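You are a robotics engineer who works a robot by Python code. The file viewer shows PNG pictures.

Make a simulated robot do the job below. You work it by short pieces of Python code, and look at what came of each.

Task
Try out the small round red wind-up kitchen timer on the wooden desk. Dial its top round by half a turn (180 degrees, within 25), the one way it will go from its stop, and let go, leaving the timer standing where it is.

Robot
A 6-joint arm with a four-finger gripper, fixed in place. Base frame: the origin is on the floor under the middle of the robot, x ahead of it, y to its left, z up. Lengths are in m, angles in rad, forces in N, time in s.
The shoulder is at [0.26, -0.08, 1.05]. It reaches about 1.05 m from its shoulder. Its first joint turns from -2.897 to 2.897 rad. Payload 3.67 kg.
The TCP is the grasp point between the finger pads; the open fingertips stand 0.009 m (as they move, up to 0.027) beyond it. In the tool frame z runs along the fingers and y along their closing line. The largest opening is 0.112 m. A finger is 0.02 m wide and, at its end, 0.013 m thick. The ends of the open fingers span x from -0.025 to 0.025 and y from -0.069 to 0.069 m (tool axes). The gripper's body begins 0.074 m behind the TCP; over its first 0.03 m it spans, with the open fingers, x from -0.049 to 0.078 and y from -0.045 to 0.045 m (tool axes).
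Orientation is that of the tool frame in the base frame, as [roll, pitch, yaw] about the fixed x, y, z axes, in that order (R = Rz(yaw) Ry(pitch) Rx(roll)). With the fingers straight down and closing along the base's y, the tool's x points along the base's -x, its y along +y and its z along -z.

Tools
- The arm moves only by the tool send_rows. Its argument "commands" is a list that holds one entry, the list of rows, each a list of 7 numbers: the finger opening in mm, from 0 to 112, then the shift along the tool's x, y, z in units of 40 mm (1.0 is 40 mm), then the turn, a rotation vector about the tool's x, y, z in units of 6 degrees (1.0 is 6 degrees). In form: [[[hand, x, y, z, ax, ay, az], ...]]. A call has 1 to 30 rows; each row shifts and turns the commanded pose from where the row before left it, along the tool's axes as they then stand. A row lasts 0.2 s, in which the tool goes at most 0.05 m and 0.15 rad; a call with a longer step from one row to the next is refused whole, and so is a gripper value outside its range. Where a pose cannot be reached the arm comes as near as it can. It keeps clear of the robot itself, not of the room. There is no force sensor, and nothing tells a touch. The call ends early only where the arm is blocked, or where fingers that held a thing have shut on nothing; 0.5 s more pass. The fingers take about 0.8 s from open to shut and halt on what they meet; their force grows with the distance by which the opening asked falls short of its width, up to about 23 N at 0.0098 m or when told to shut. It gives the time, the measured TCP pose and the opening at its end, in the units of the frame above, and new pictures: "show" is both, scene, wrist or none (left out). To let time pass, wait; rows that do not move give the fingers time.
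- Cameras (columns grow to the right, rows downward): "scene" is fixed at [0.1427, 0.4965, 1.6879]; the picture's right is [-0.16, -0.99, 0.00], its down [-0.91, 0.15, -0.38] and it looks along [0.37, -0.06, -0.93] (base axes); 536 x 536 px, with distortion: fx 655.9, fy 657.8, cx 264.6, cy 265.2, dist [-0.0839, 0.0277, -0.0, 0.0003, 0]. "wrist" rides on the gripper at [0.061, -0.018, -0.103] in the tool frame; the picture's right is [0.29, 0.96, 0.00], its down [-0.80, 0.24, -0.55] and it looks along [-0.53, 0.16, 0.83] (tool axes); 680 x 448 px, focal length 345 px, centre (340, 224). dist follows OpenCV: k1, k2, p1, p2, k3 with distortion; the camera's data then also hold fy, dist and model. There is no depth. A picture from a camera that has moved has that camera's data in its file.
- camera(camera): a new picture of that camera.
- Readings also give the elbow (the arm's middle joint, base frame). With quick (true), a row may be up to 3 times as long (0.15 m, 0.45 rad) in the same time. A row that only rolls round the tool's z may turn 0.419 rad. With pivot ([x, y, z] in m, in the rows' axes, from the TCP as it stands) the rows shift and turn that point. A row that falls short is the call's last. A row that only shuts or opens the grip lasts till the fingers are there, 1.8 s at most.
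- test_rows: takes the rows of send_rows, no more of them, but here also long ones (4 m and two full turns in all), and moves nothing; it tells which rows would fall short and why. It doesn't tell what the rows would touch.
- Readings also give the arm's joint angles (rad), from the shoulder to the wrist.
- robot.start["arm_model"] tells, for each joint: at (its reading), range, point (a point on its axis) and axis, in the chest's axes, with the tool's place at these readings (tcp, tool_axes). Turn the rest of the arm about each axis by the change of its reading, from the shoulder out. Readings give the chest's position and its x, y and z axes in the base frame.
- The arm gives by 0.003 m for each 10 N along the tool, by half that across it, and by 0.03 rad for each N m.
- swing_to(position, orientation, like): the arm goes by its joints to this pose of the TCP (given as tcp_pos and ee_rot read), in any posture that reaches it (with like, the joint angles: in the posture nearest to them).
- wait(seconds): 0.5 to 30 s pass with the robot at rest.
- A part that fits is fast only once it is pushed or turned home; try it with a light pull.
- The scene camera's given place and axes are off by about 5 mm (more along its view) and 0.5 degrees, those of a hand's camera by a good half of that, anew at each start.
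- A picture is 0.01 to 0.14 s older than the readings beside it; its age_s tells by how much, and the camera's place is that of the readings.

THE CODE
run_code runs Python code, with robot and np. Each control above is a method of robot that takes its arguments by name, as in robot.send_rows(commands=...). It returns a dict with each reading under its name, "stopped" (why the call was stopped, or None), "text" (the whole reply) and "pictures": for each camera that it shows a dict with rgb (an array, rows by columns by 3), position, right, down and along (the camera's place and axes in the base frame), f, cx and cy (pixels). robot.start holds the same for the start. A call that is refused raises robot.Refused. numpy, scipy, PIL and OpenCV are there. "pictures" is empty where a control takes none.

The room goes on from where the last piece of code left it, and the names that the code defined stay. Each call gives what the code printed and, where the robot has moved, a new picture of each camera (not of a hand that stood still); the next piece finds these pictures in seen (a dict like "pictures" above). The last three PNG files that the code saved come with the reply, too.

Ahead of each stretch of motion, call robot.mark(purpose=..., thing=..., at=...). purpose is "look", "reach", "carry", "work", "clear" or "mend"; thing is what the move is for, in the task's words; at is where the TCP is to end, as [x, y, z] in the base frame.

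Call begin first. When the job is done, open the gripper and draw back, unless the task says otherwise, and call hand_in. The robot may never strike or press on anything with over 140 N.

Request:
begin()

```text
The code runs in /workdir/runs/start0.
time: 0.0
tcp_pos: [0.4461, 0.2556, 1.1133]
ee_rot: [3.14, -0.002, -3.14]
gripper_width: 0.1121
joint angles: [-1.25, -0.051, 0.0, 2.061, 0.002, 1.129, 1.248]
elbow: [0.2677, -0.061, 1.4755]
chest position: [0.2601, -0.0003, 1.0492]
chest axes: [[1.0, 0.0, -0.0012], [0.0, 1.0, -0.0003], [0.0012, 0.0003, 1.0]]
at 0 s; pictures: scene, wrist
```

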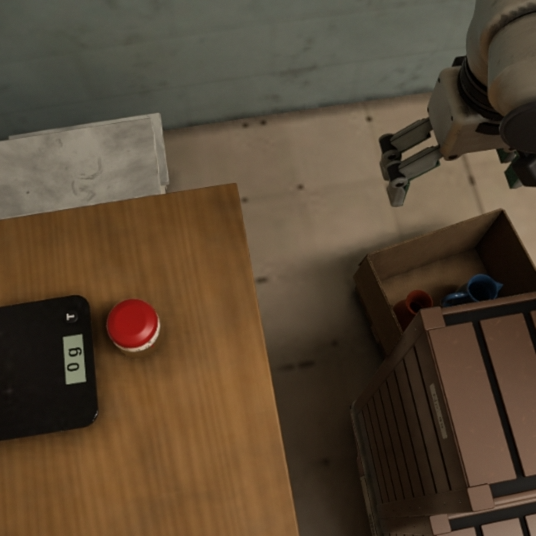

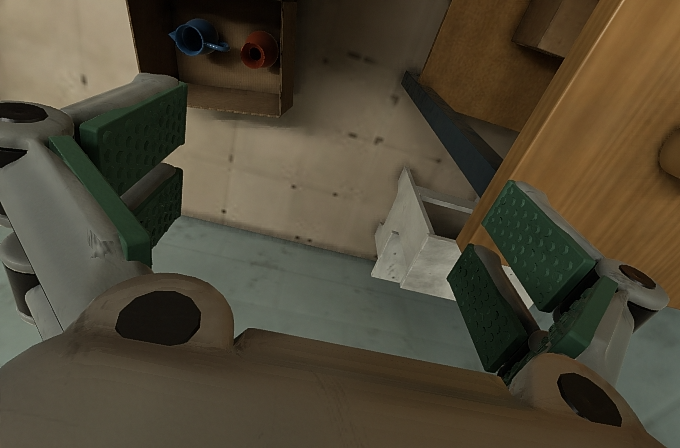

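```python
import pprint
s=robot.start
for k,v in s.items():
    if k!='pictures': print(k, v)
for c,p in s['pictures'].items():
    print(c,{k:v for k,v in p.items() if k!='rgb'})
from PIL import Image
im=Image.fromarray(s['pictures']['scene']['rgb'])
im.crop((83,275,183,375)).resize((1000,1000),Image.BICUBIC).save('z.png')
```

```text
stopped None
text time: 0.0
tcp_pos: [0.4461, 0.2556, 1.1133]
ee_rot: [3.14, -0.002, -3.14]
gripper_width: 0.1121
joint angles: [-1.25, -0.051, 0.0, 2.061, 0.002, 1.129, 1.248]
elbow: [0.2677, -0.061, 1.4755]
chest position: [0.2601, -0.0003, 1.0492]
chest axes: [[1.0, 0.0, -0.0012], [0.0, 1.0, -0.0003], [0.0012, 0.0003, 1.0]]
time 0.0
tcp_pos [0.4461, 0.2556, 1.1133]
ee_rot [3.14, -0.002, -3.14]
gripper_width 0.1121
joint angles [-1.25, -0.051, 0.0, 2.061, 0.002, 1.129, 1.248]
elbow [0.2677, -0.061, 1.4755]
chest position [0.2601, -0.0003, 1.0492]
chest axes [[1.0, 0.0, -0.0012], [0.0, 1.0, -0.0003], [0.0012, 0.0003, 1.0]]
arm_model {'at': [-1.24931, -0.05009, 0.0, 2.06158, 0.00157, 1.12993, 1.24843], 'range': [[-2.86234, 2.86234], [-1.46608, 2.05949], [0.0, 0.0], [0.03491, 2.56563], [-2.86234, 2.86234], [-2.00713, 2.00713], [-3.00197, 3.00197]], 'point': [[-0.001, -0.0803, -0.149], [-0.0012, -0.0803, 0.001], [-0.0034, -0.0864, 0.1281], [0.0042, -0.0626, 0.4265], [0.044, 0.0569, 0.4115], [0.1827, 0.2544, 0.3025], [0.1827, 0.2545, 0.2325]], 'axis': [[0.0012, 0.0003, -1.0], [-0.9487, 0.316, -0.001], [0.0, 0.0, 0.0], [-0.9487, 0.316, -0.001], [0.2863, 0.8582, -0.426], [-0.9485, 0.3167, 0.0005], [-0.0002, 0.0009, -1.0]], 'slides': [False, False, False, False, False, False, False], 'tcp': [0.1826, 0.2546, 0.066], 'tool_axes': [[-1.0, -0.0001, 0.0002], [-0.0001, 1.0, 0.0009], [-0.0002, 0.0009, -1.0]]}
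scene {'position': array([0.1427, 0.4965, 1.6879]), 'right': array([-0.1607, -0.987 ,  0.    ]), 'down': array([-0.9139,  0.1488, -0.3777]), 'along': array([ 0.3728, -0.0607, -0.9259]), 'f': 655.9, 'cx': 264.6, 'cy': 265.2, 'fy': 657.8, 'dist': array([-0.0839,  0.0277, -0.    ,  0.0003,  0.    ]), 'model': 'radial', 'age_s': 0.138}
wrist {'position': array([0.385 , 0.2368, 1.2165]), 'right': array([-0.2871,  0.9579,  0.0017]), 'down': array([0.7982, 0.2383, 0.5533]), 'along': array([ 0.5296,  0.1602, -0.833 ]), 'f': 344.9, 'cx': 340.0, 'cy': 224.0, 'age_s': 0.113}
at 0 s; pictures: z.png
```

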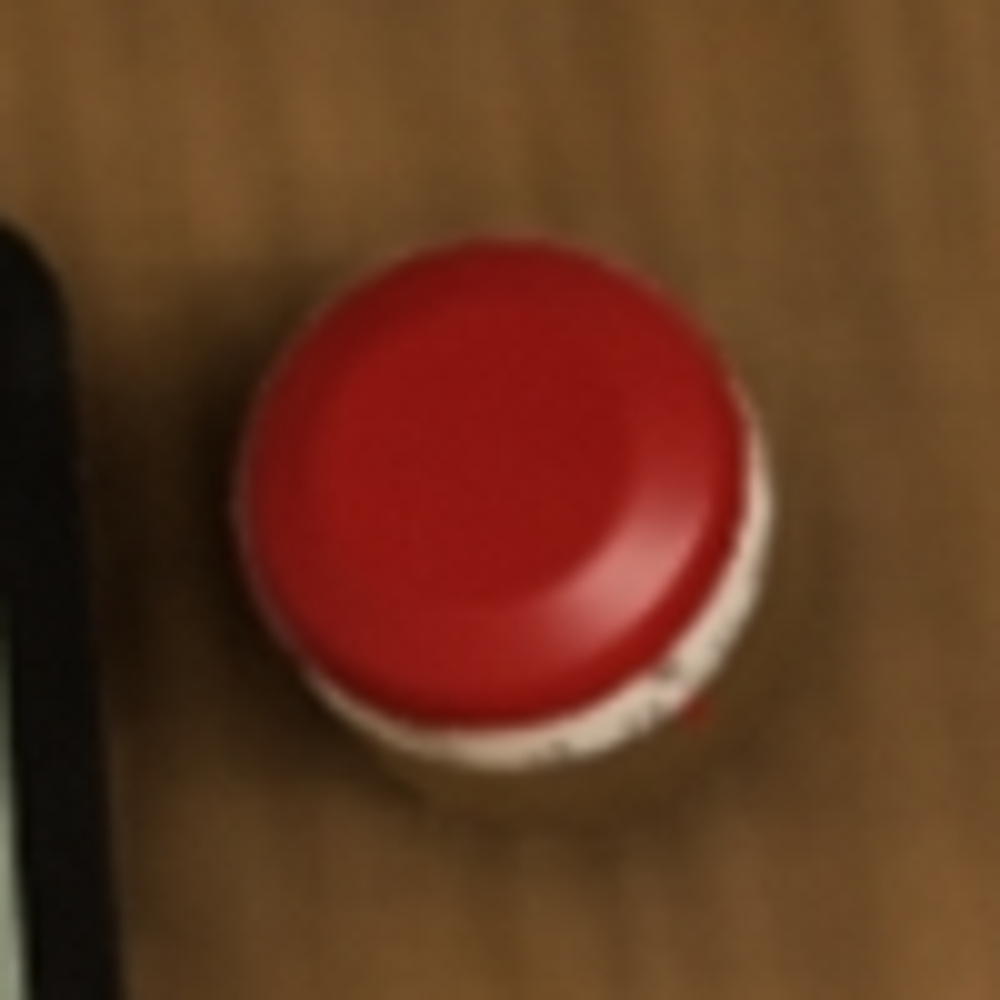

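```python
import cv2
from scipy.spatial.transform import Rotation as Rot
def ray(p,u,v):
    if 'dist' in p:
        K=np.array([[p['f'],0,p['cx']],[0,p.get('fy',p['f']),p['cy']],[0,0,1]])
        x,y=cv2.undistortPoints(np.array([[[u,v]]],float),K,np.array(p['dist']))[0,0]
    else:
        x,y=(u-p['cx'])/p['f'],(v-p['cy'])/p['f']
    d=x*np.array(p['right'])+y*np.array(p['down'])+np.array(p['along'])
    return np.array(p['position']),d/np.linalg.norm(d)
def proj(p,X):
    X=np.atleast_2d(X)-np.array(p['position'])
    x=X@p['right'];y=X@p['down'];z=X@p['along']
    x=x/z;y=y/z
    if 'dist' in p:
        k1,k2,p1,p2,k3=p['dist'];r2=x*x+y*y
        f=1+k1*r2+k2*r2**2+k3*r2**3
        x,y=x*f+2*p1*x*y+p2*(r2+2*x*x),y*f+p1*(r2+2*y*y)+2*p2*x*y
    return np.stack([p['cx']+p['f']*x,p['cy']+p.get('fy',p['f'])*y],1)
def onz(p,u,v,z):
    o,d=ray(p,u,v);return o+d*(z-o[2])/d[2]
def tri(rs):
    A=np.zeros((3,3));b=np.zeros(3)
    for o,d in rs:
        M=np.eye(3)-np.outer(d,d);A+=M;b+=M@o
    X=np.linalg.solve(A,b)
    return X,[np.linalg.norm(np.cross(X-o,d)) for o,d in rs]
S0=s['pictures']['scene'];W0=s['pictures']['wrist']
print(tri([ray(S0,237,183),ray(W0,457,241)]))
for z in (0.7,0.75,0.8,0.85,0.9):
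    print(z,onz(S0,132.5,323,z),onz(S0,297,530,z),onz(W0,605,0,z),onz(W0,662,155,z))
Image.fromarray(W0['rgb']).crop((420,0,680,300)).resize((1040,1200),Image.BICUBIC).save('z.png')
Image.fromarray(S0['rgb']).crop((0,150,320,470)).resize((1280,1280),Image.BICUBIC).save('z2.png')
```

```text
(array([0.60341577, 0.46109579, 0.85577883]), [np.float64(0.006176442807419328), np.float64(0.006176442807419586)])
0.7 [0.47707044 0.65310005 0.7       ] [0.13528031 0.45135491 0.7       ] [0.2941964  0.55832157 0.7       ] [0.44085255 0.78878236 0.7       ]
0.75 [0.46014715 0.64517414 0.75      ] [0.13565584 0.45363981 0.75      ] [0.30298668 0.52719654 0.75      ] [0.43544572 0.73534748 0.75      ]
0.8 [0.44322385 0.63724824 0.8       ] [0.13603137 0.45592471 0.8       ] [0.31177696 0.49607151 0.8       ] [0.43003889 0.68191259 0.8       ]
0.85 [0.42630056 0.62932233 0.85      ] [0.13640689 0.45820961 0.85      ] [0.32056724 0.46494648 0.85      ] [0.42463206 0.62847771 0.85      ]
0.9 [0.40937727 0.62139643 0.9       ] [0.13678242 0.46049451 0.9       ] [0.32935752 0.43382145 0.9       ] [0.41922523 0.57504282 0.9       ]
at 0 s; pictures: z.png, z2.png
```

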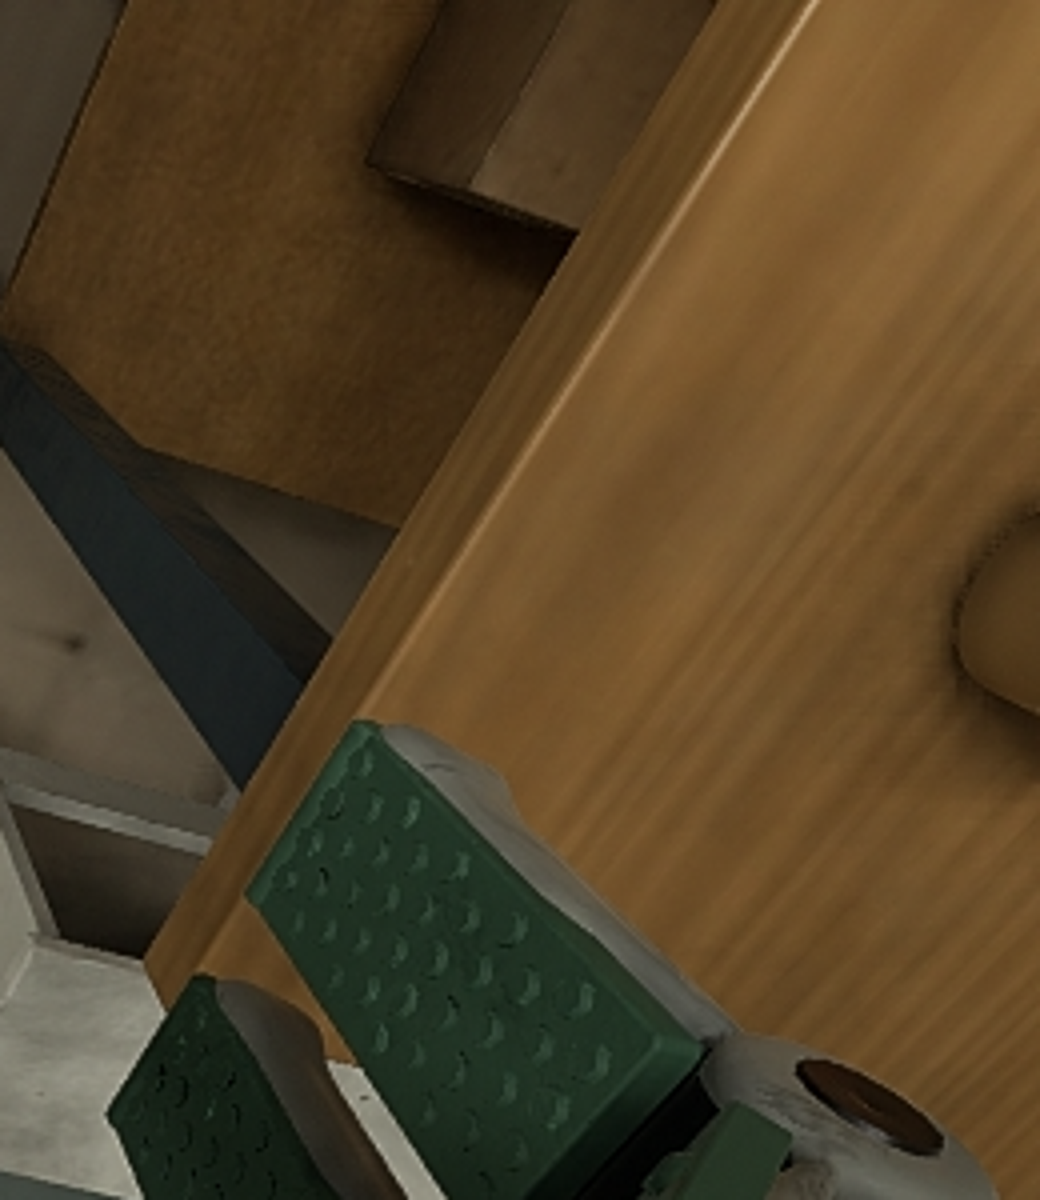

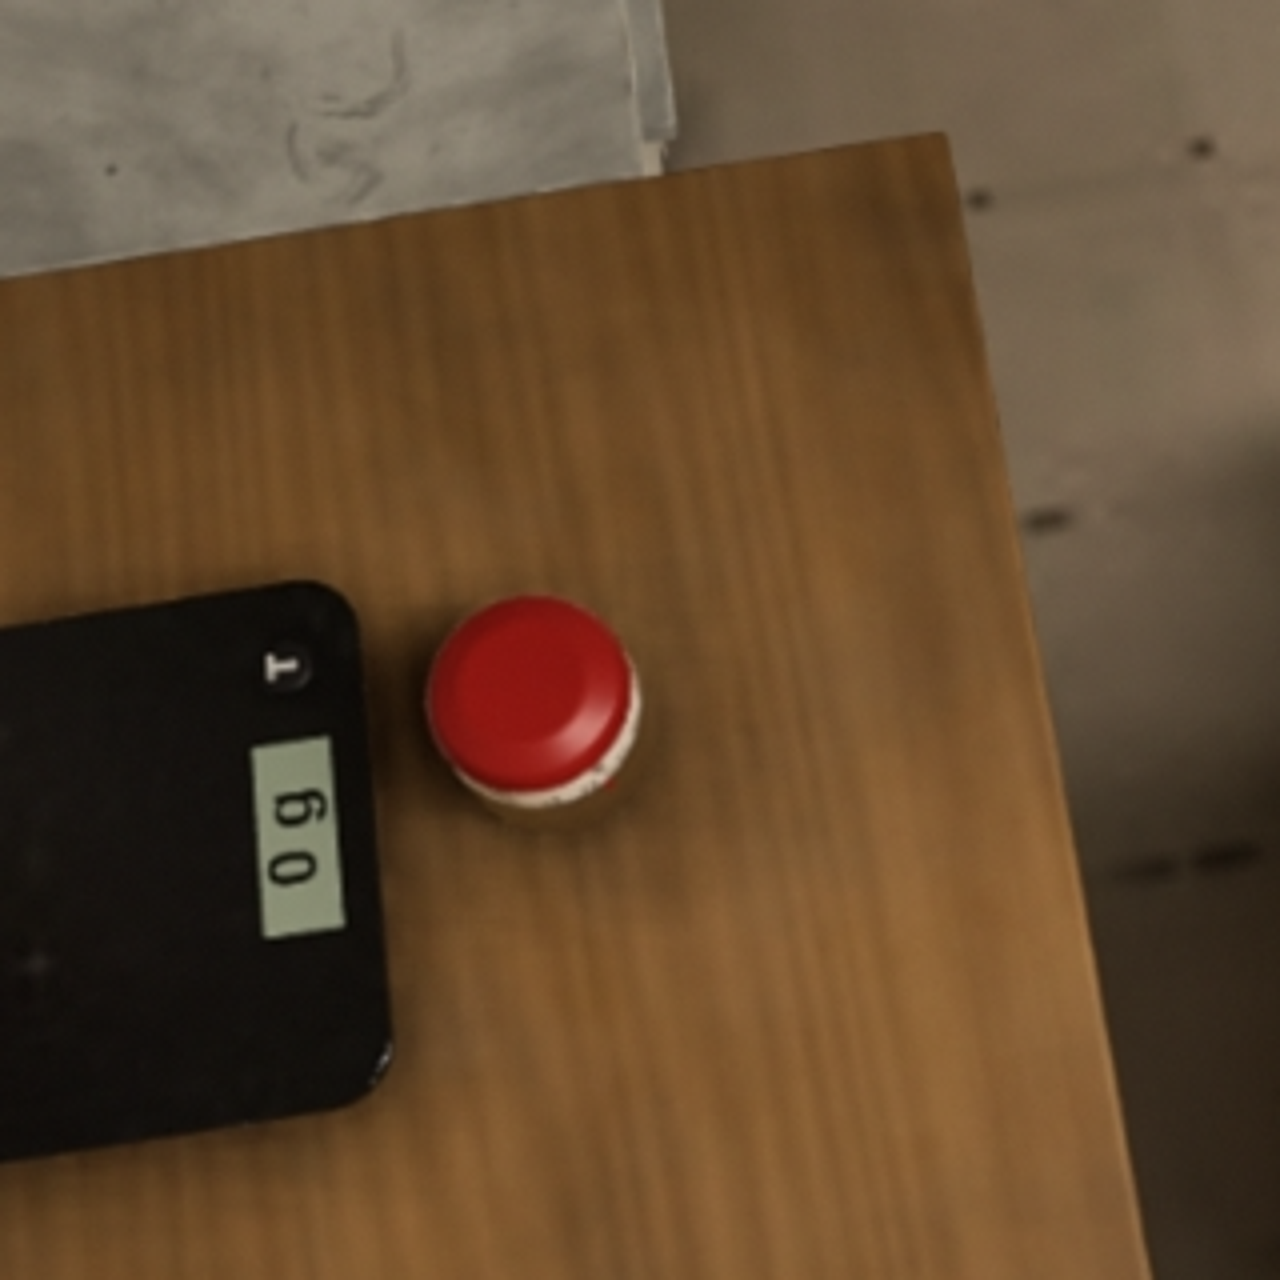

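```python
for z in (0.86,0.87,0.88,0.89,0.9):
    print(z,onz(S0,237,183,z).round(3),onz(S0,297,530,z).round(3),onz(W0,624,0,z).round(3),onz(W0,420+200/4,965/4,z).round(3),onz(W0,659,157,z).round(3), onz(S0,140,357.5,z).round(3))
for z in (0.92,0.93,0.94,0.95):
    a=onz(S0,106.8,324,z);b=onz(S0,158,322,z);print(z,(a+b)/2,np.linalg.norm(a-b))
print(onz(S0,89,305,0.90),onz(S0,98,410,0.90),onz(S0,71,316,0.90))
```

```text
0.86 [0.608 0.461 0.86 ] [0.136 0.459 0.86 ] [0.318 0.475 0.86 ] [0.589 0.473 0.86 ] [0.426 0.616 0.86 ] [0.375 0.622 0.86 ]
0.87 [0.603 0.461 0.87 ] [0.137 0.459 0.87 ] [0.319 0.468 0.87 ] [0.584 0.466 0.87 ] [0.425 0.606 0.87 ] [0.372 0.621 0.87 ]
0.88 [0.597 0.462 0.88 ] [0.137 0.46  0.88 ] [0.321 0.461 0.88 ] [0.578 0.46  0.88 ] [0.424 0.595 0.88 ] [0.369 0.619 0.88 ]
0.89 [0.591 0.462 0.89 ] [0.137 0.46  0.89 ] [0.323 0.455 0.89 ] [0.572 0.453 0.89 ] [0.423 0.584 0.89 ] [0.366 0.618 0.89 ]
0.9 [0.586 0.463 0.9  ] [0.137 0.46  0.9  ] [0.325 0.448 0.9  ] [0.566 0.447 0.9  ] [0.422 0.574 0.9  ] [0.364 0.616 0.9  ]
0.92 [0.40262423 0.61839065 0.92      ] 0.06305335636937065
0.93 [0.39923936 0.61680332 0.93      ] 0.06223224220907157
0.94 [0.39585449 0.615216   0.94      ] 0.06141112804877239
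0.95 [0.39246962 0.61362867 0.95      ] 0.060590013888473314
[0.44199454 0.67446485 0.9       ] [0.30726495 0.67243573 0.9       ] [0.43093677 0.69819716 0.9       ]
at 0 s; pictures: none, as the robot has not moved
```

```python
def Rdown(yaw_deg): # yaw relative to fingers down, closing along base y
    return Rot.from_euler('z',yaw_deg,degrees=True)*Rot.from_matrix(np.diag([-1.,1,-1]))
def rows_from(p0,R0,poses):
    rows=[];p,R=np.array(p0,float),R0
    for (w,p1,R1) in poses:
        d=R.inv().apply(np.array(p1)-p)/0.04
        a=np.degrees((R.inv()*R1).as_rotvec())/6
        rows.append([float(w),*map(float,d),*map(float,a)]);p,R=np.array(p1,float),R1
    return rows
def line(p0,R0,w0,p1,R1,w1,n):
    rv=(R0.inv()*R1).as_rotvec();out=[]
    for i in range(1,n+1):
        t=i/n;t=t*t*(3-2*t)
        out.append((w0+(w1-w0)*t,np.array(p0)+(np.array(p1)-np.array(p0))*t,R0*Rot.from_rotvec(rv*t)))
    return out
def pose(r): return np.array(r['tcp_pos']),Rot.from_euler('xyz',r['ee_rot'])
p0,R0=pose(s)
camT={k:R0.inv().apply(W0[k]) for k in('right','down','along')};camT['position']=R0.inv().apply(W0['position']-p0)
def wcam(p,R):
    c={k:R.apply(camT[k]) for k in camT};c['position']=c['position']+p;c.update(f=W0['f'],cx=340,cy=224);return c
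T=np.array([0.397,0.617,0.92])
for p,y in [((0.385,0.53,1.01),45),((0.385,0.54,0.995),45),((0.39,0.55,1.0),45)]:
    print(proj(wcam(np.array(p),Rdown(y)),[T,T-[0,0,0.04],T+[0,0,0.025]]))
P1=np.array([0.388,0.545,1.0]);R1=Rdown(45)
rows=rows_from(p0,R0,line(p0,R0,112,P1,R1,92,12))
print(np.round(rows,2))
print(robot.test_rows(commands=[rows])['text'])
```

```text
[[384.44233138 244.94575163]
 [379.08484617 214.60383214]
 [388.61026337 268.55068039]]
[[380.56028959 248.09676603]
 [375.34334663 215.30447168]
 [384.68690227 274.03553871]]
[[380.37738916 229.59798191]
 [375.14273065 198.95274404]
 [384.52678705 253.88978335]]
[[ 1.1161e+02  3.0000e-02  1.4000e-01  6.0000e-02  0.0000e+00 -0.0000e+00
  -1.5000e-01]
 [ 1.1052e+02  7.0000e-02  3.9000e-01  1.5000e-01  0.0000e+00 -0.0000e+00
  -4.1000e-01]
 [ 1.0888e+02  8.0000e-02  6.0000e-01  2.3000e-01  0.0000e+00 -0.0000e+00
  -6.2000e-01]
 [ 1.0681e+02  6.0000e-02  7.6000e-01  2.9000e-01  0.0000e+00 -0.0000e+00
  -7.7000e-01]
 [ 1.0448e+02 -1.0000e-02  8.6000e-01  3.3000e-01  0.0000e+00 -0.0000e+00
  -8.7000e-01]
 [ 1.0200e+02 -9.0000e-02  9.1000e-01  3.5000e-01  0.0000e+00 -0.0000e+00
  -9.3000e-01]
 [ 9.9520e+01 -1.8000e-01  9.0000e-01  3.5000e-01  0.0000e+00 -0.0000e+00
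  -9.3000e-01]
 [ 9.7190e+01 -2.5000e-01  8.3000e-01  3.3000e-01  0.0000e+00 -0.0000e+00
  -8.7000e-01]
 [ 9.5120e+01 -2.8000e-01  7.0000e-01  2.9000e-01  0.0000e+00 -0.0000e+00
  -7.7000e-01]
 [ 9.3480e+01 -2.7000e-01  5.4000e-01  2.3000e-01  0.0000e+00 -0.0000e+00
  -6.2000e-01]
 [ 9.2390e+01 -2.0000e-01  3.5000e-01  1.5000e-01  0.0000e+00 -0.0000e+00
  -4.1000e-01]
 [ 9.2000e+01 -8.0000e-02  1.2000e-01  6.0000e-02  0.0000e+00 -0.0000e+00
  -1.5000e-01]]
every row is in reach
at 0 s; pictures: scene, wrist
```

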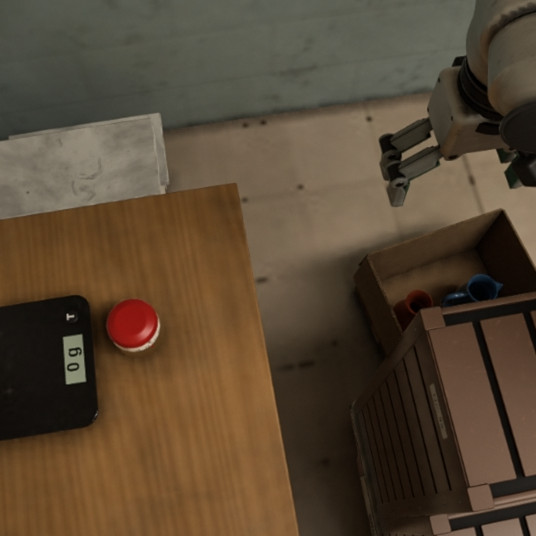

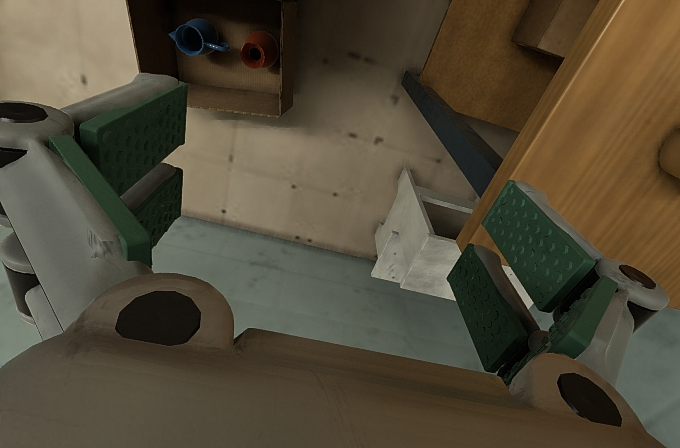

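```python
P1=np.array([0.388,0.545,1.0]);R1=Rdown(52)
rows=rows_from(p0,R0,line(p0,R0,112,P1,R1,96,12))
robot.mark(purpose="reach",thing="red kitchen timer's top",at=list(map(float,P1)))
r=robot.send_rows(commands=[rows],show="both");print(r['text'])
W1=r['pictures']['wrist'];S1=r['pictures']['scene']
Image.fromarray(W1['rgb']).crop((270,130,470,330)).resize((1200,1200),Image.BICUBIC).rotate(180).save('z.png')
```

```text
time: 3.5
tcp_pos: [0.3866, 0.5432, 1.002]
ee_rot: [-3.141, -0.002, -2.239]
gripper_width: 0.0969
joint angles: [-1.482, 0.616, 0.0, 1.421, -0.002, 1.105, 0.581]
elbow: [0.2835, 0.1946, 1.3735]
joints allow a turn about the tool's z of: [2.443, -3.491]
chest position: [0.2615, 0.0018, 1.0496]
chest axes: [[1.0, 0.0001, -0.0011], [-0.0001, 1.0, -0.0013], [0.0011, 0.0013, 1.0]]
at 3 s; pictures: scene, wrist, z.png
```

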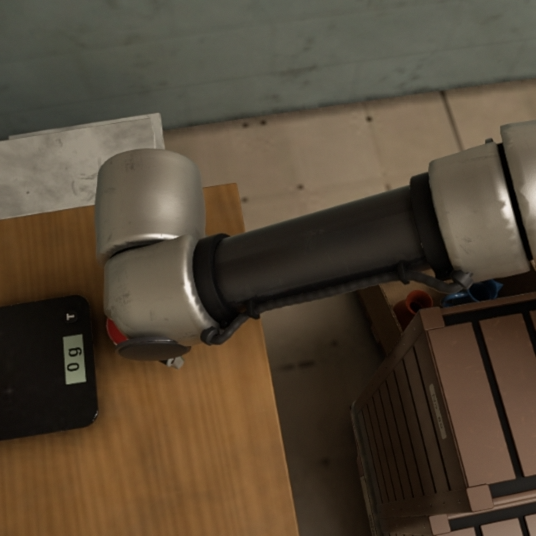

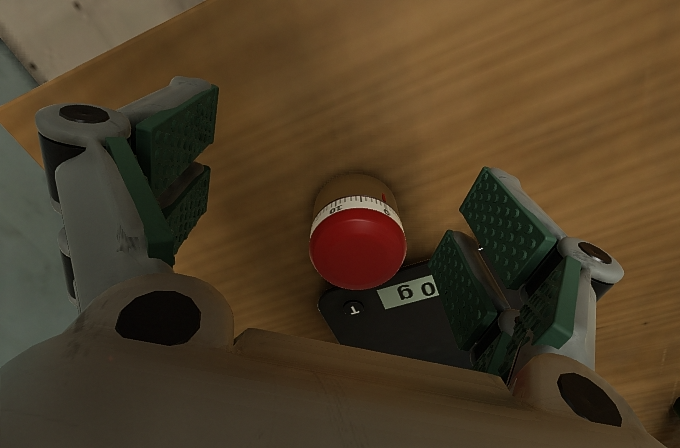

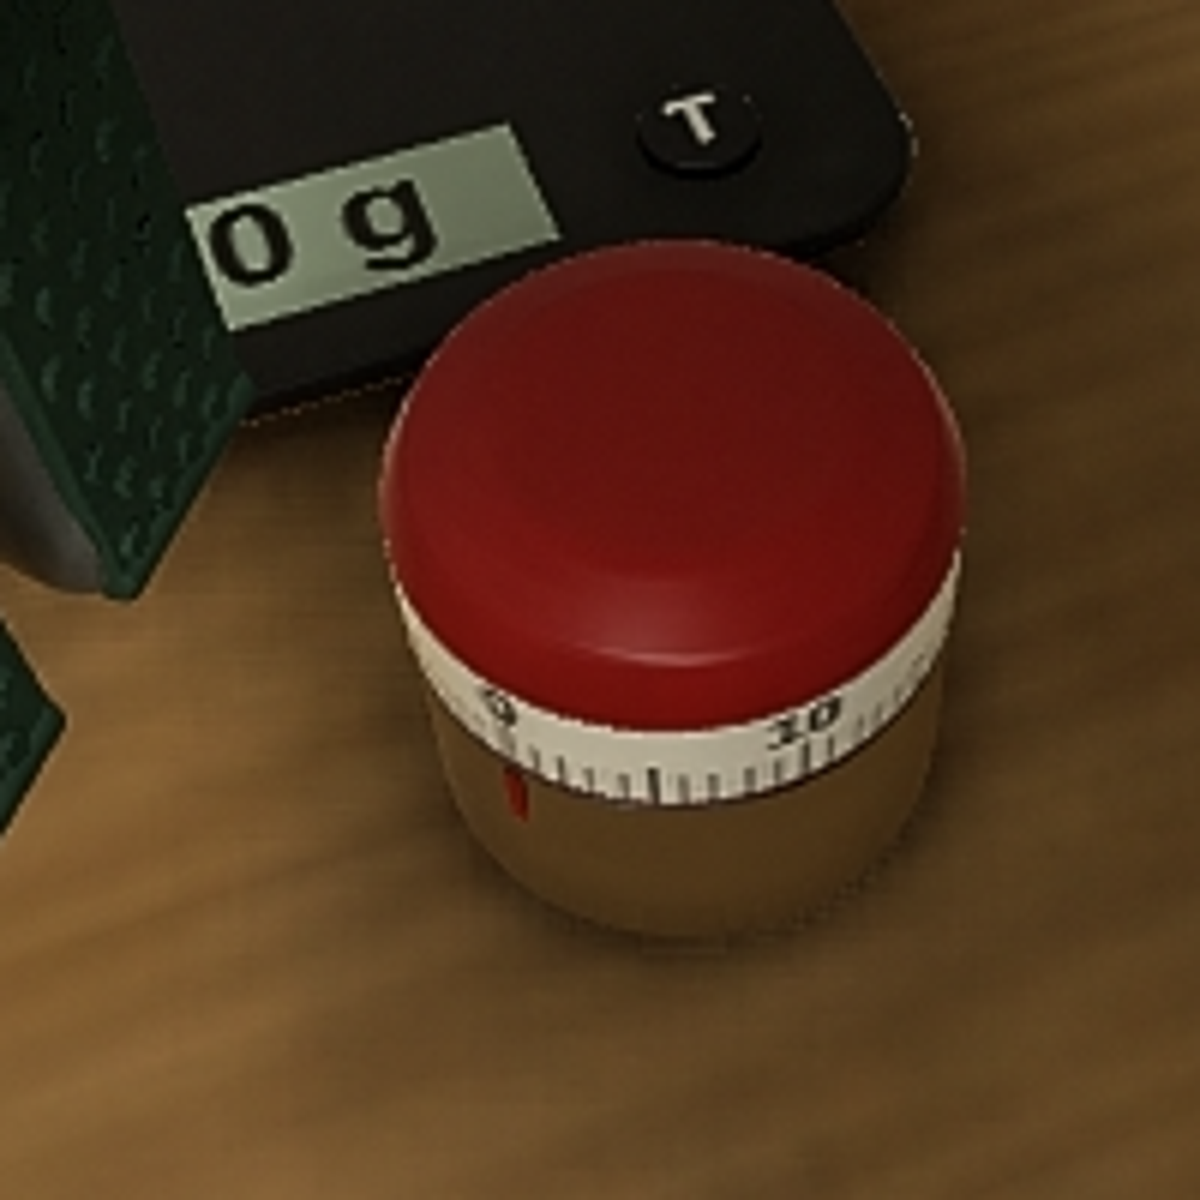

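```python
from scipy.optimize import least_squares
zw=lambda X,Y:(470-X/6,330-Y/6)
for a,b in zip([(251,748),(328,737),(344,926),(264,938),(283,666)],[(510,125),(560,237),(230,332),(186,208),(697,118)]):
    print(tri([ray(S0,a[0]/4,150+a[1]/4),ray(W1,*zw(*b))]))
print('pointer',tri([ray(S0,83+69.5,275+71),ray(W1,*zw(517,793))]))
seam=[(420,660),(470,735),(513,765),(580,795),(660,805),(740,799),(805,778),(880,730),(930,675)]
btop=[(398,585),(440,650),(500,693),(580,722),(660,731),(740,722),(820,695),(900,640),(955,560)]
bot=[(470,840),(520,890),(600,928),(680,938),(760,925),(840,888),(900,830)]
def circ(p,pts,z):
    Q=np.array([onz(p,*q,z)[:2] for q in pts])
    f=least_squares(lambda x:np.linalg.norm(Q-x[:2],axis=1)-x[2],[0.397,0.617,0.03]);return f.x.round(4),np.abs(f.fun).max().round(4)
for name,pts,zs in(('bot',bot,(0.875,0.88,0.885)),('seam',seam,(0.9,0.905,0.91,0.915)),('btop',btop,(0.915,0.92,0.925,0.93))):
    for z in zs: print(name,z,circ(W1,[zw(*q) for q in pts],z))
# desk edge in both wrist pictures
for z in (0.87,0.875,0.88,0.885):
    print(z,onz(W1,207,0,z).round(4),onz(W1,10,102,z).round(4),onz(W0,624,0,z).round(4),onz(W0,470,241,z).round(4))
Image.fromarray(W1['rgb']).crop((0,0,260,200)).resize((1300,1000),Image.BICUBIC).save('z.png')
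```

```text
(array([0.40923957, 0.71233505, 0.89301912]), [np.float64(0.0018637140929922923), np.float64(0.0018637140929923842)])
(array([0.40885762, 0.68764938, 0.89356638]), [np.float64(0.0018946393918559037), np.float64(0.0018946393918558041)])
(array([0.35613439, 0.6913717 , 0.88486562]), [np.float64(0.008333106672467634), np.float64(0.0083331066724676)])
(array([0.35573691, 0.71584357, 0.88654536]), [np.float64(0.00821907408293196), np.float64(0.008219074082931894)])
(array([0.4335352 , 0.69949778, 0.89717444]), [np.float64(0.002049609933770867), np.float64(0.0020496099337710466)])
pointer (array([0.37644443, 0.5997615 , 0.90223174]), [np.float64(0.0014057934195868896), np.float64(0.0014057934195868473)])
bot 0.875 (array([0.4037, 0.6204, 0.0328]), np.float64(0.0001))
bot 0.88 (array([0.4028, 0.6174, 0.0321]), np.float64(0.0001))
bot 0.885 (array([0.4019, 0.6144, 0.0313]), np.float64(0.0001))
seam 0.9 (array([0.4058, 0.6251, 0.0335]), np.float64(0.0002))
seam 0.905 (array([0.4048, 0.6216, 0.0327]), np.float64(0.0002))
seam 0.91 (array([0.4038, 0.6182, 0.0319]), np.float64(0.0002))
seam 0.915 (array([0.4027, 0.6148, 0.0311]), np.float64(0.0002))
btop 0.915 (array([0.4061, 0.6265, 0.0341]), np.float64(0.0003))
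btop 0.92 (array([0.4049, 0.6227, 0.0332]), np.float64(0.0003))
btop 0.925 (array([0.4038, 0.619 , 0.0323]), np.float64(0.0003))
btop 0.93 (array([0.4027, 0.6153, 0.0314]), np.float64(0.0003))
0.87 [0.4349 0.4588 0.87  ] [0.5882 0.4592 0.87  ] [0.3195 0.4679 0.87  ] [0.5833 0.4662 0.87  ]
0.875 [0.4334 0.4593 0.875 ] [0.5834 0.4597 0.875 ] [0.3204 0.4645 0.875 ] [0.5804 0.4629 0.875 ]
0.88 [0.4319 0.4599 0.88  ] [0.5786 0.4602 0.88  ] [0.3214 0.4612 0.88  ] [0.5776 0.4596 0.88  ]
0.885 [0.4304 0.4604 0.885 ] [0.5738 0.4608 0.885 ] [0.3223 0.4579 0.885 ] [0.5747 0.4563 0.885 ]
at 3 s; pictures: z.png
```

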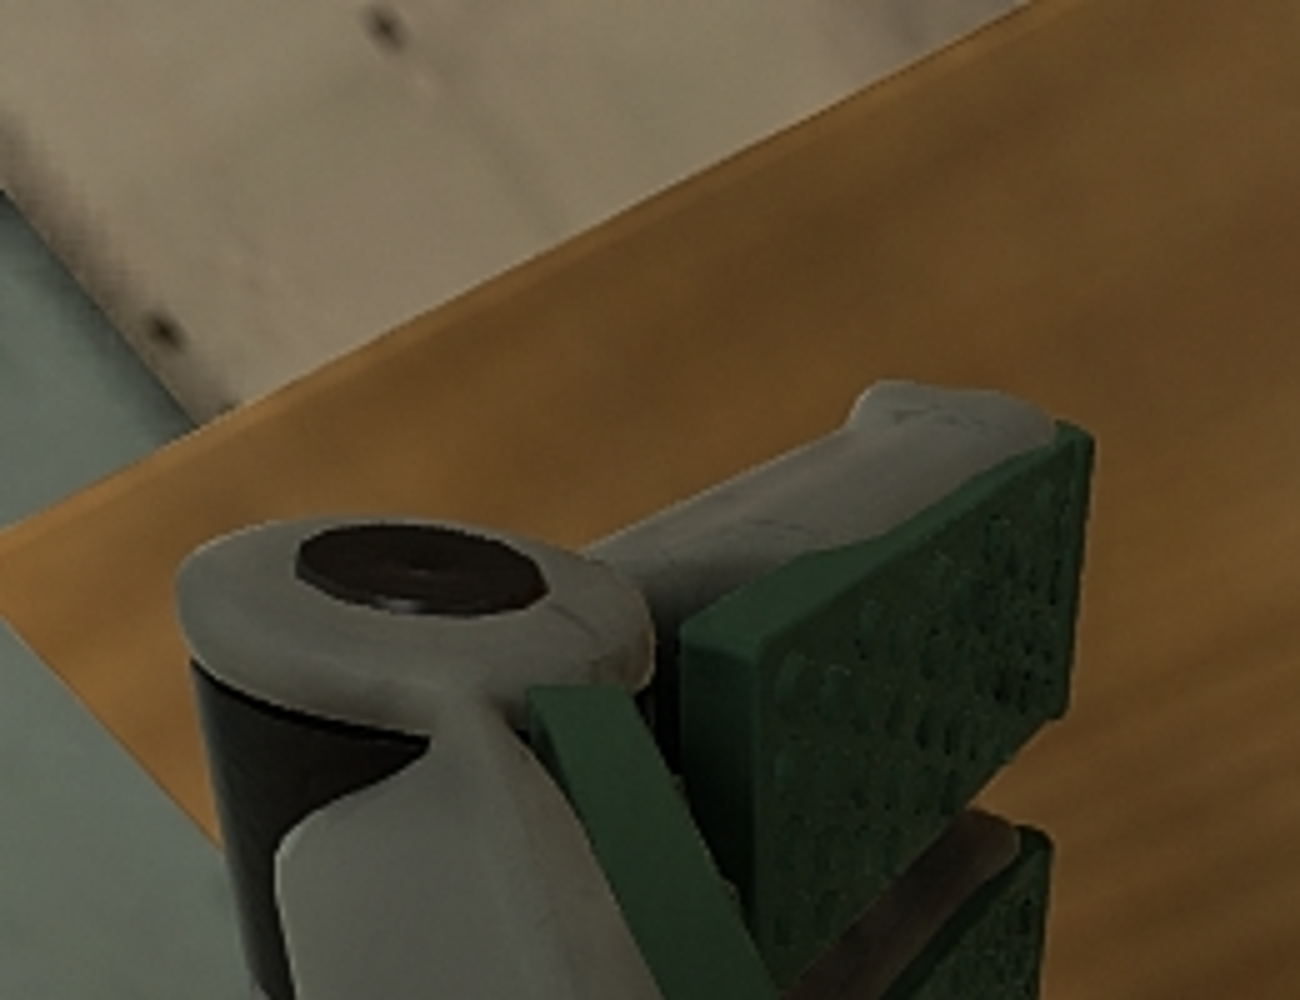

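```python
def tipT(uv,w):
    c=dict(camT);c.update(f=W0['f'],cx=340,cy=224);o,d=ray(c,*uv);return o+d*(w-o[1])/d[1],o+d*(0.025-o[0])/d[0]
print(tipT((511,180),0.056),tipT((485,167),0.04845));print(tipT((187,85),-0.056),tipT((218.5,87),-0.04845))
P2=np.array([0.4033,0.6178,0.975]);R2=Rdown(110)
rows=rows_from(P1,R1,line(P1,R1,96,P2,R2,90,11))
t=robot.test_rows(commands=[rows+[[90,0,0,0.9,0,0,0],[60,0,0,0,0,0,15.5],[60,0,0,0,0,0,15.5]]]);print(t['text'])
if 'every row' in t['text']:
    robot.mark(purpose="reach",thing="red kitchen timer's top",at=list(map(float,P2)))
    r=robot.send_rows(commands=[rows],show="both");print(r['text'])
    W2=r['pictures']['wrist']
    Image.fromarray(W2['rgb']).crop((240,40,440,240)).resize((1200,1200),Image.BICUBIC).rotate(180).save('z.png')
```

```text
(array([0.02570139, 0.056     , 0.00856281]), array([0.025     , 0.05746712, 0.01076078])) (array([0.02542021, 0.04845   , 0.01555733]), array([0.025     , 0.04923375, 0.01694568]))
(array([ 0.02657589, -0.056     ,  0.00582423]), array([ 0.025     , -0.05769836,  0.01076275])) (array([ 0.02692002, -0.04845   ,  0.01173752]), array([ 0.025     , -0.05011871,  0.01814451]))
every row is in reach
time: 6.1
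tcp_pos: [0.4006, 0.6165, 0.9757]
ee_rot: [3.14, -0.002, -1.219]
gripper_width: 0.0908
joint angles: [-1.47, 0.829, 0.0, 1.096, 0.0, 1.218, -0.452]
elbow: [0.2938, 0.2563, 1.3051]
joints allow a turn about the tool's z of: [3.316, -2.443]
chest position: [0.2615, 0.0021, 1.0496]
chest axes: [[1.0, 0.0, -0.0011], [0.0, 1.0, -0.0016], [0.0011, 0.0016, 1.0]]
at 6 s; pictures: scene, wrist, z.png
```

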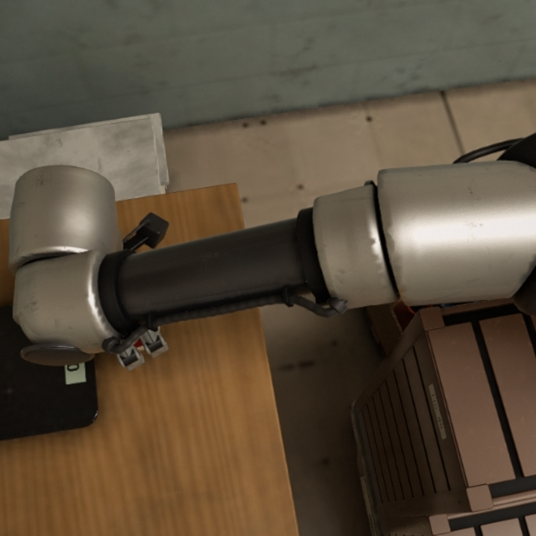

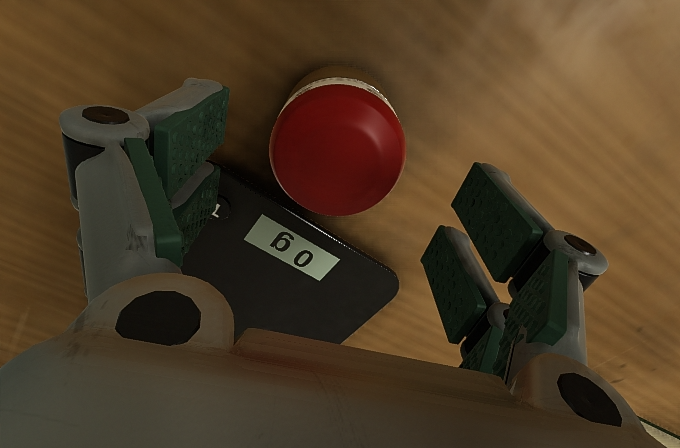

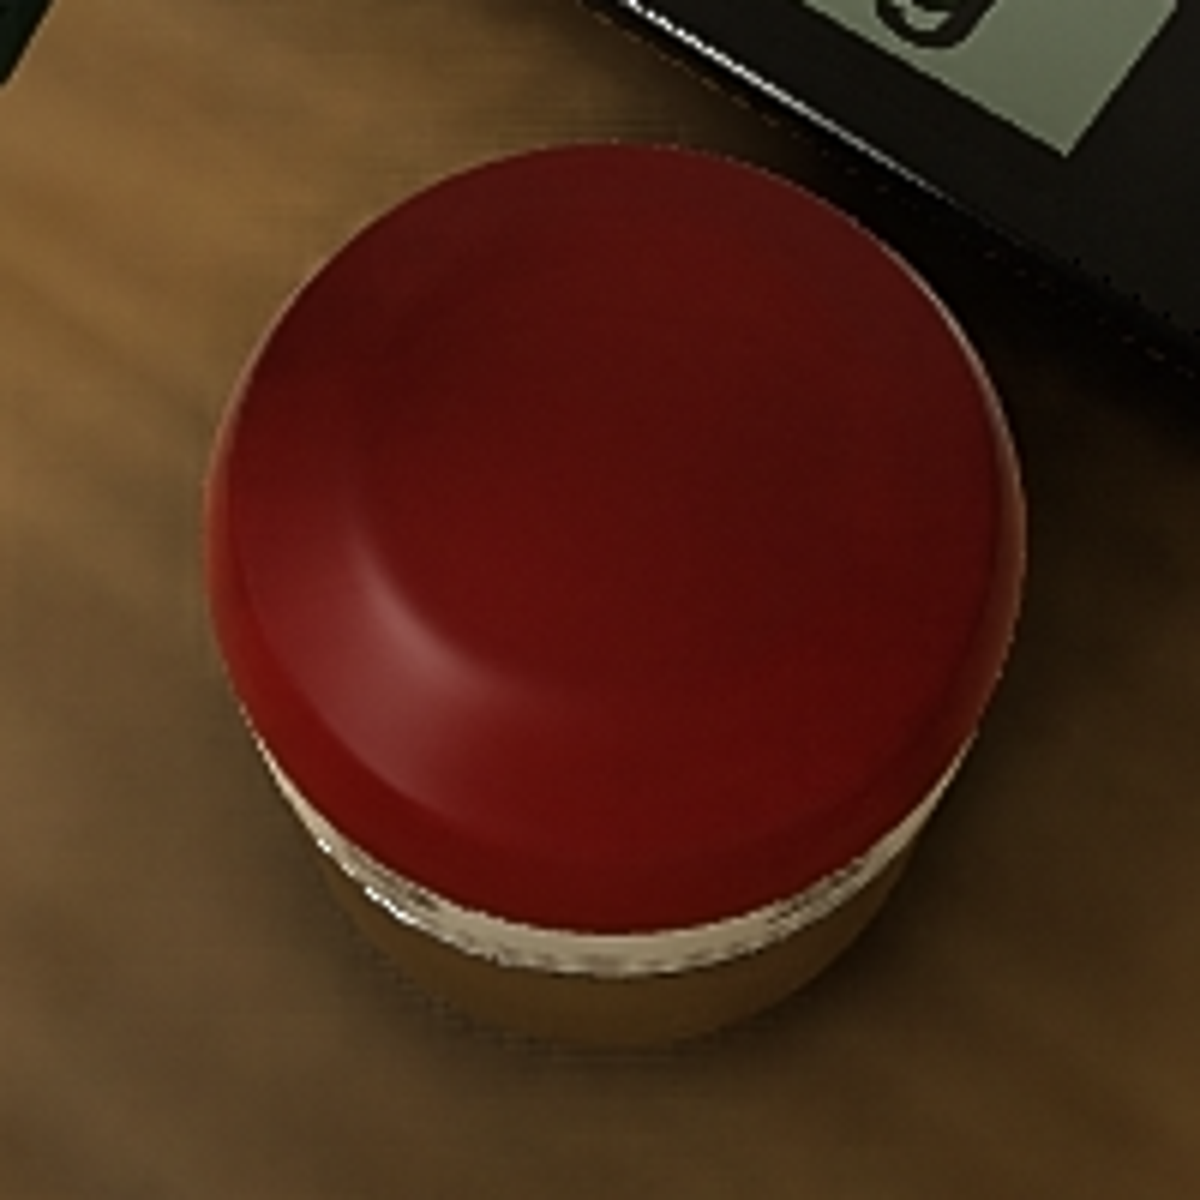

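```python
zw2=lambda X,Y:(440-X/6,240-Y/6)
seam2=[(325,848),(400,918),(500,962),(610,978),(720,965),(820,918),(890,855)]
btop2=[(250,725),(320,815),(400,873),(500,920),(615,936),(720,922),(820,878),(900,822),(965,745)]
bot2=[(400,950),(470,1008),(540,1038),(620,1047),(700,1035),(780,1000),(850,935)]
for name,pts,zs in(('bot',bot2,(0.875,0.88,0.885)),('seam',seam2,(0.905,0.91,0.915)),('btop',btop2,(0.92,0.925,0.93))):
    for z in zs: print(name,z,circ(W2,[zw2(*q) for q in pts],z))
sil=[(203,530),(235,380),(330,255),(460,175),(615,142),(780,178),(900,255),(990,380),(1026,540)]
for z in (0.93,0.935,0.94,0.945): print('sil',z,circ(W2,[zw2(*q) for q in sil],z))
print(W2['position'],wcam(*pose(r))['position'])
print(tipT((475,162),0.0454),tipT((228.5,88),-0.0454))
for a,b in zip([(244,239),(262.5,214),(340,260),(320,281)],[(510,125),(560,237),(230,332),(186,208)]):
    print(tri([ray(W2,*a),ray(W1,*zw(*b))]))
am=s['arm_model']
def fk(r):
    q=np.array(r['joint angles'])-am['at'];p=np.array(am['tcp']);R=Rot.from_matrix(np.array(am['tool_axes']).T)
    for i in range(6,-1,-1):
        Ri=Rot.from_rotvec(np.array(am['axis'][i])*q[i]);p=Ri.apply(p-am['point'][i])+am['point'][i];R=Ri*R
    C=np.array(r['chest axes']).T
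    return C@p+r['chest position']
print(fk(s),s['tcp_pos'],fk(r),r['tcp_pos'])
```

```text
bot 0.875 (array([0.4045, 0.6156, 0.0289]), np.float64(0.0001))
bot 0.88 (array([0.4053, 0.6144, 0.0282]), np.float64(0.0001))
bot 0.885 (array([0.4062, 0.6132, 0.0275]), np.float64(0.0001))
seam 0.905 (array([0.4019, 0.6179, 0.032 ]), np.float64(0.0001))
seam 0.91 (array([0.403 , 0.6164, 0.0311]), np.float64(0.0001))
seam 0.915 (array([0.4041, 0.6149, 0.0302]), np.float64(0.0001))
btop 0.92 (array([0.4013, 0.619 , 0.033 ]), np.float64(0.0002))
btop 0.925 (array([0.4025, 0.6174, 0.0319]), np.float64(0.0002))
btop 0.93 (array([0.4037, 0.6157, 0.0309]), np.float64(0.0002))
sil 0.93 (array([0.4031, 0.6167, 0.0312]), np.float64(0.0003))
sil 0.935 (array([0.4044, 0.615 , 0.0302]), np.float64(0.0003))
sil 0.94 (array([0.4056, 0.6134, 0.0291]), np.float64(0.0003))
sil 0.945 (array([0.4068, 0.6117, 0.0281]), np.float64(0.0003))
[0.44   0.5666 1.0786] [0.43922164 0.56555867 1.0789    ]
(array([0.0252997 , 0.0454    , 0.01841551]), array([0.025     , 0.04593174, 0.01942615])) (array([ 0.02749854, -0.0454    ,  0.01181046]), array([ 0.025     , -0.04738343,  0.02029589]))
(array([0.41027609, 0.70931442, 0.89670785]), [np.float64(3.173734263911193e-05), np.float64(3.173734263925115e-05)])
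(array([0.4101283 , 0.68561035, 0.89652037]), [np.float64(6.513253244582593e-05), np.float64(6.51325324460412e-05)])
(array([0.36230123, 0.66895297, 0.9176167 ]), [np.float64(0.003189088178006702), np.float64(0.0031890881780066616)])
(array([0.36225698, 0.68964427, 0.91870242]), [np.float64(0.0025735856420558314), np.float64(0.002573585642056009)])
[0.44257361 0.25481466 1.11542756] [0.4461, 0.2556, 1.1133] [0.40006831 0.61700366 0.97739082] [0.4006, 0.6165, 0.9757]
at 6 s; pictures: none, as the robot has not moved
```

```python
P3=np.array([0.4051,0.6185,0.9385])
rows=rows_from(P2,R2,line(P2,R2,90,P3,R2,78,5))+[[52,0,0,0,0,0,0]]
robot.mark(purpose="reach",thing="red kitchen timer's top",at=[0.403,0.617,0.94])
r=robot.send_rows(commands=[rows],show="both");print(r['text'])
W3=r['pictures']['wrist']
Image.fromarray(W3['rgb']).crop((170,40,530,340)).resize((1440,1200),Image.BICUBIC).rotate(180).save('z.png')
```

```text
time: 8.2
tcp_pos: [0.4025, 0.6184, 0.9394]
ee_rot: [3.138, 0.002, -1.221]
gripper_width: 0.0608
joint angles: [-1.466, 0.859, 0.0, 1.136, 0.003, 1.143, -0.457]
elbow: [0.2958, 0.2651, 1.2973]
joints allow a turn about the tool's z of: [3.316, -2.443]
chest position: [0.2615, 0.0021, 1.0496]
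chest axes: [[1.0, 0.0, -0.0012], [0.0, 1.0, -0.0016], [0.0012, 0.0016, 1.0]]
at 8 s; pictures: scene, wrist, z.png
```

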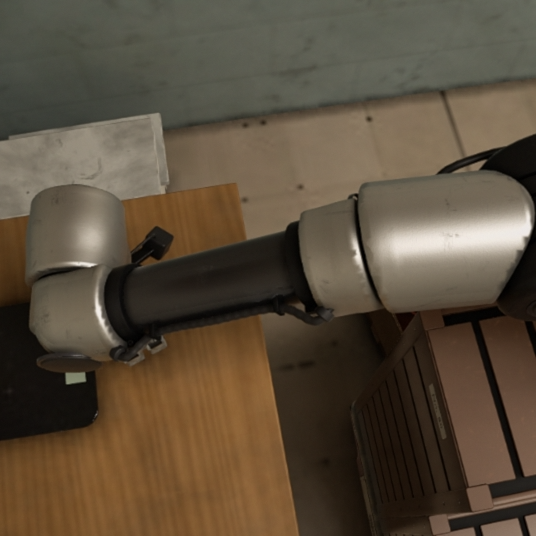

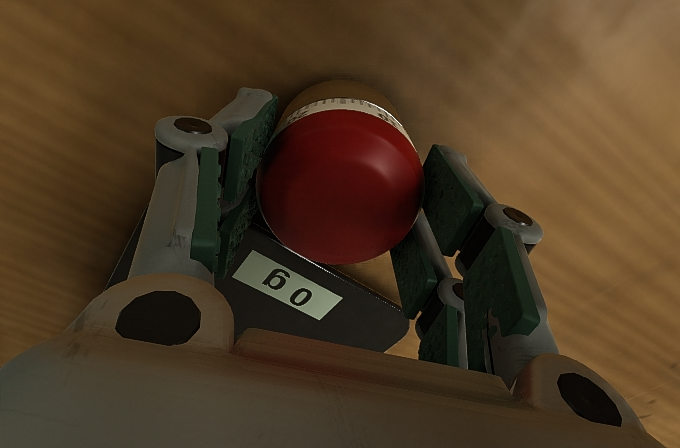

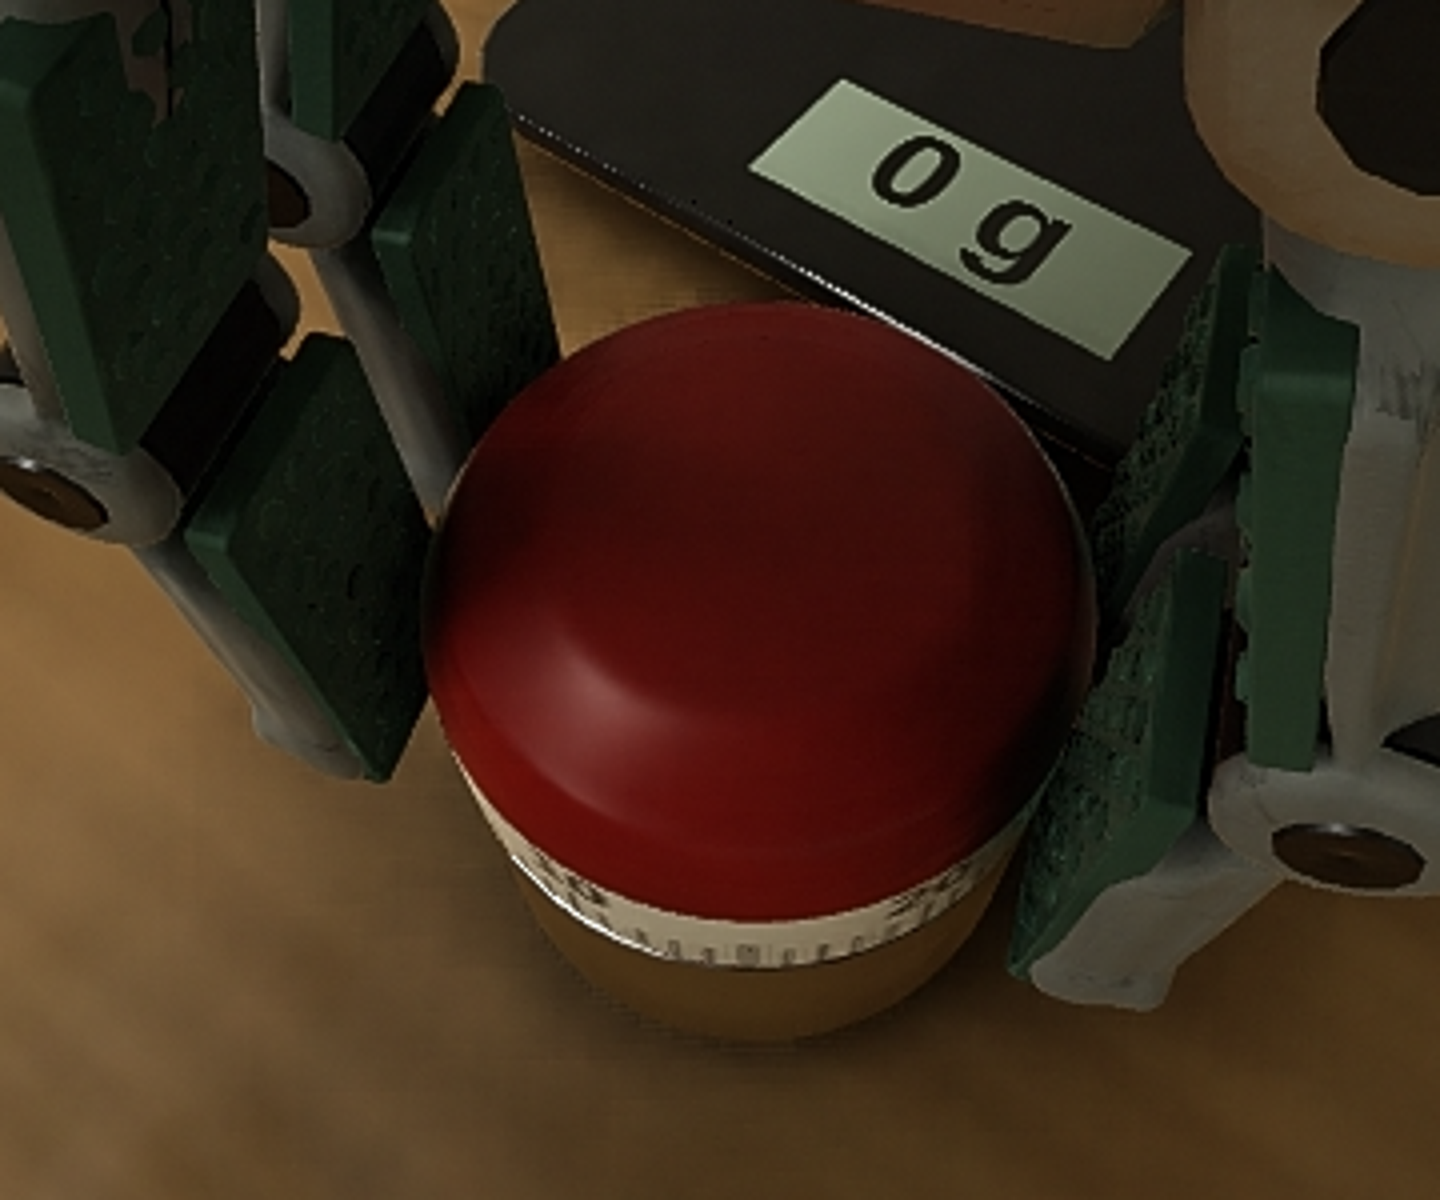

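```python
zw3=lambda X,Y:(530-X/4,340-Y/4)
print(tipT(zw3(388,780),0.0304),tipT(zw3(1010,972),-0.0304))
seam3=[(512,858),(580,918),(660,956),(750,968),(840,958),(920,925),(990,865)]
btop3=[(455,755),(510,830),(580,880),(660,911),(750,921),(840,913),(920,885),(990,838)]
for z in (0.906,0.908,0.91,0.912): print('seam',z,circ(W3,[zw3(*q) for q in seam3],z))
for z in (0.922,0.925,0.928): print('btop',z,circ(W3,[zw3(*q) for q in btop3],z))
```

```text
(array([0.02457958, 0.0304    , 0.02659876]), array([0.025     , 0.02984025, 0.0251152 ])) (array([ 0.02806031, -0.0304    ,  0.01595782]), array([ 0.025     , -0.03149088,  0.02690796]))
seam 0.906 (array([0.4012, 0.6187, 0.0325]), np.float64(0.0001))
seam 0.908 (array([0.4018, 0.618 , 0.032 ]), np.float64(0.0001))
seam 0.91 (array([0.4024, 0.6172, 0.0315]), np.float64(0.0001))
seam 0.912 (array([0.403 , 0.6164, 0.0311]), np.float64(0.0001))
btop 0.922 (array([0.4012, 0.619 , 0.0328]), np.float64(0.0002))
btop 0.925 (array([0.4022, 0.6177, 0.032 ]), np.float64(0.0002))
btop 0.928 (array([0.4032, 0.6164, 0.0312]), np.float64(0.0001))
at 8 s; pictures: none, as the robot has not moved
```

```python
robot.mark(purpose="work",thing="red kitchen timer's top",at=[0.403,0.618,0.939])
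ang=[3,7,10,12,12,10,6]
dz=[0.02,0.01,0,0,0,0,0]
r=robot.send_rows(commands=[[[52,0,0,d,0,0,a/6] for a,d in zip(ang,dz)]],show="both");print(r['text'])
W4=r['pictures']['wrist']
Image.fromarray(W4['rgb']).crop((170,40,530,340)).resize((1440,1200),Image.BICUBIC).rotate(180).save('z.png')
```

```text
time: 10.0
tcp_pos: [0.4035, 0.6174, 0.94]
ee_rot: [-3.138, -0.001, -2.274]
gripper_width: 0.0608
joint angles: [-1.468, 0.862, 0.0, 1.131, -0.005, 1.148, 0.602]
elbow: [0.2932, 0.2646, 1.292]
joints allow a turn about the tool's z of: [2.269, -3.491]
chest position: [0.2614, 0.002, 1.0497]
chest axes: [[1.0, 0.0, -0.0011], [0.0, 1.0, -0.0015], [0.0011, 0.0015, 1.0]]
at 10 s; pictures: scene, wrist, z.png
```

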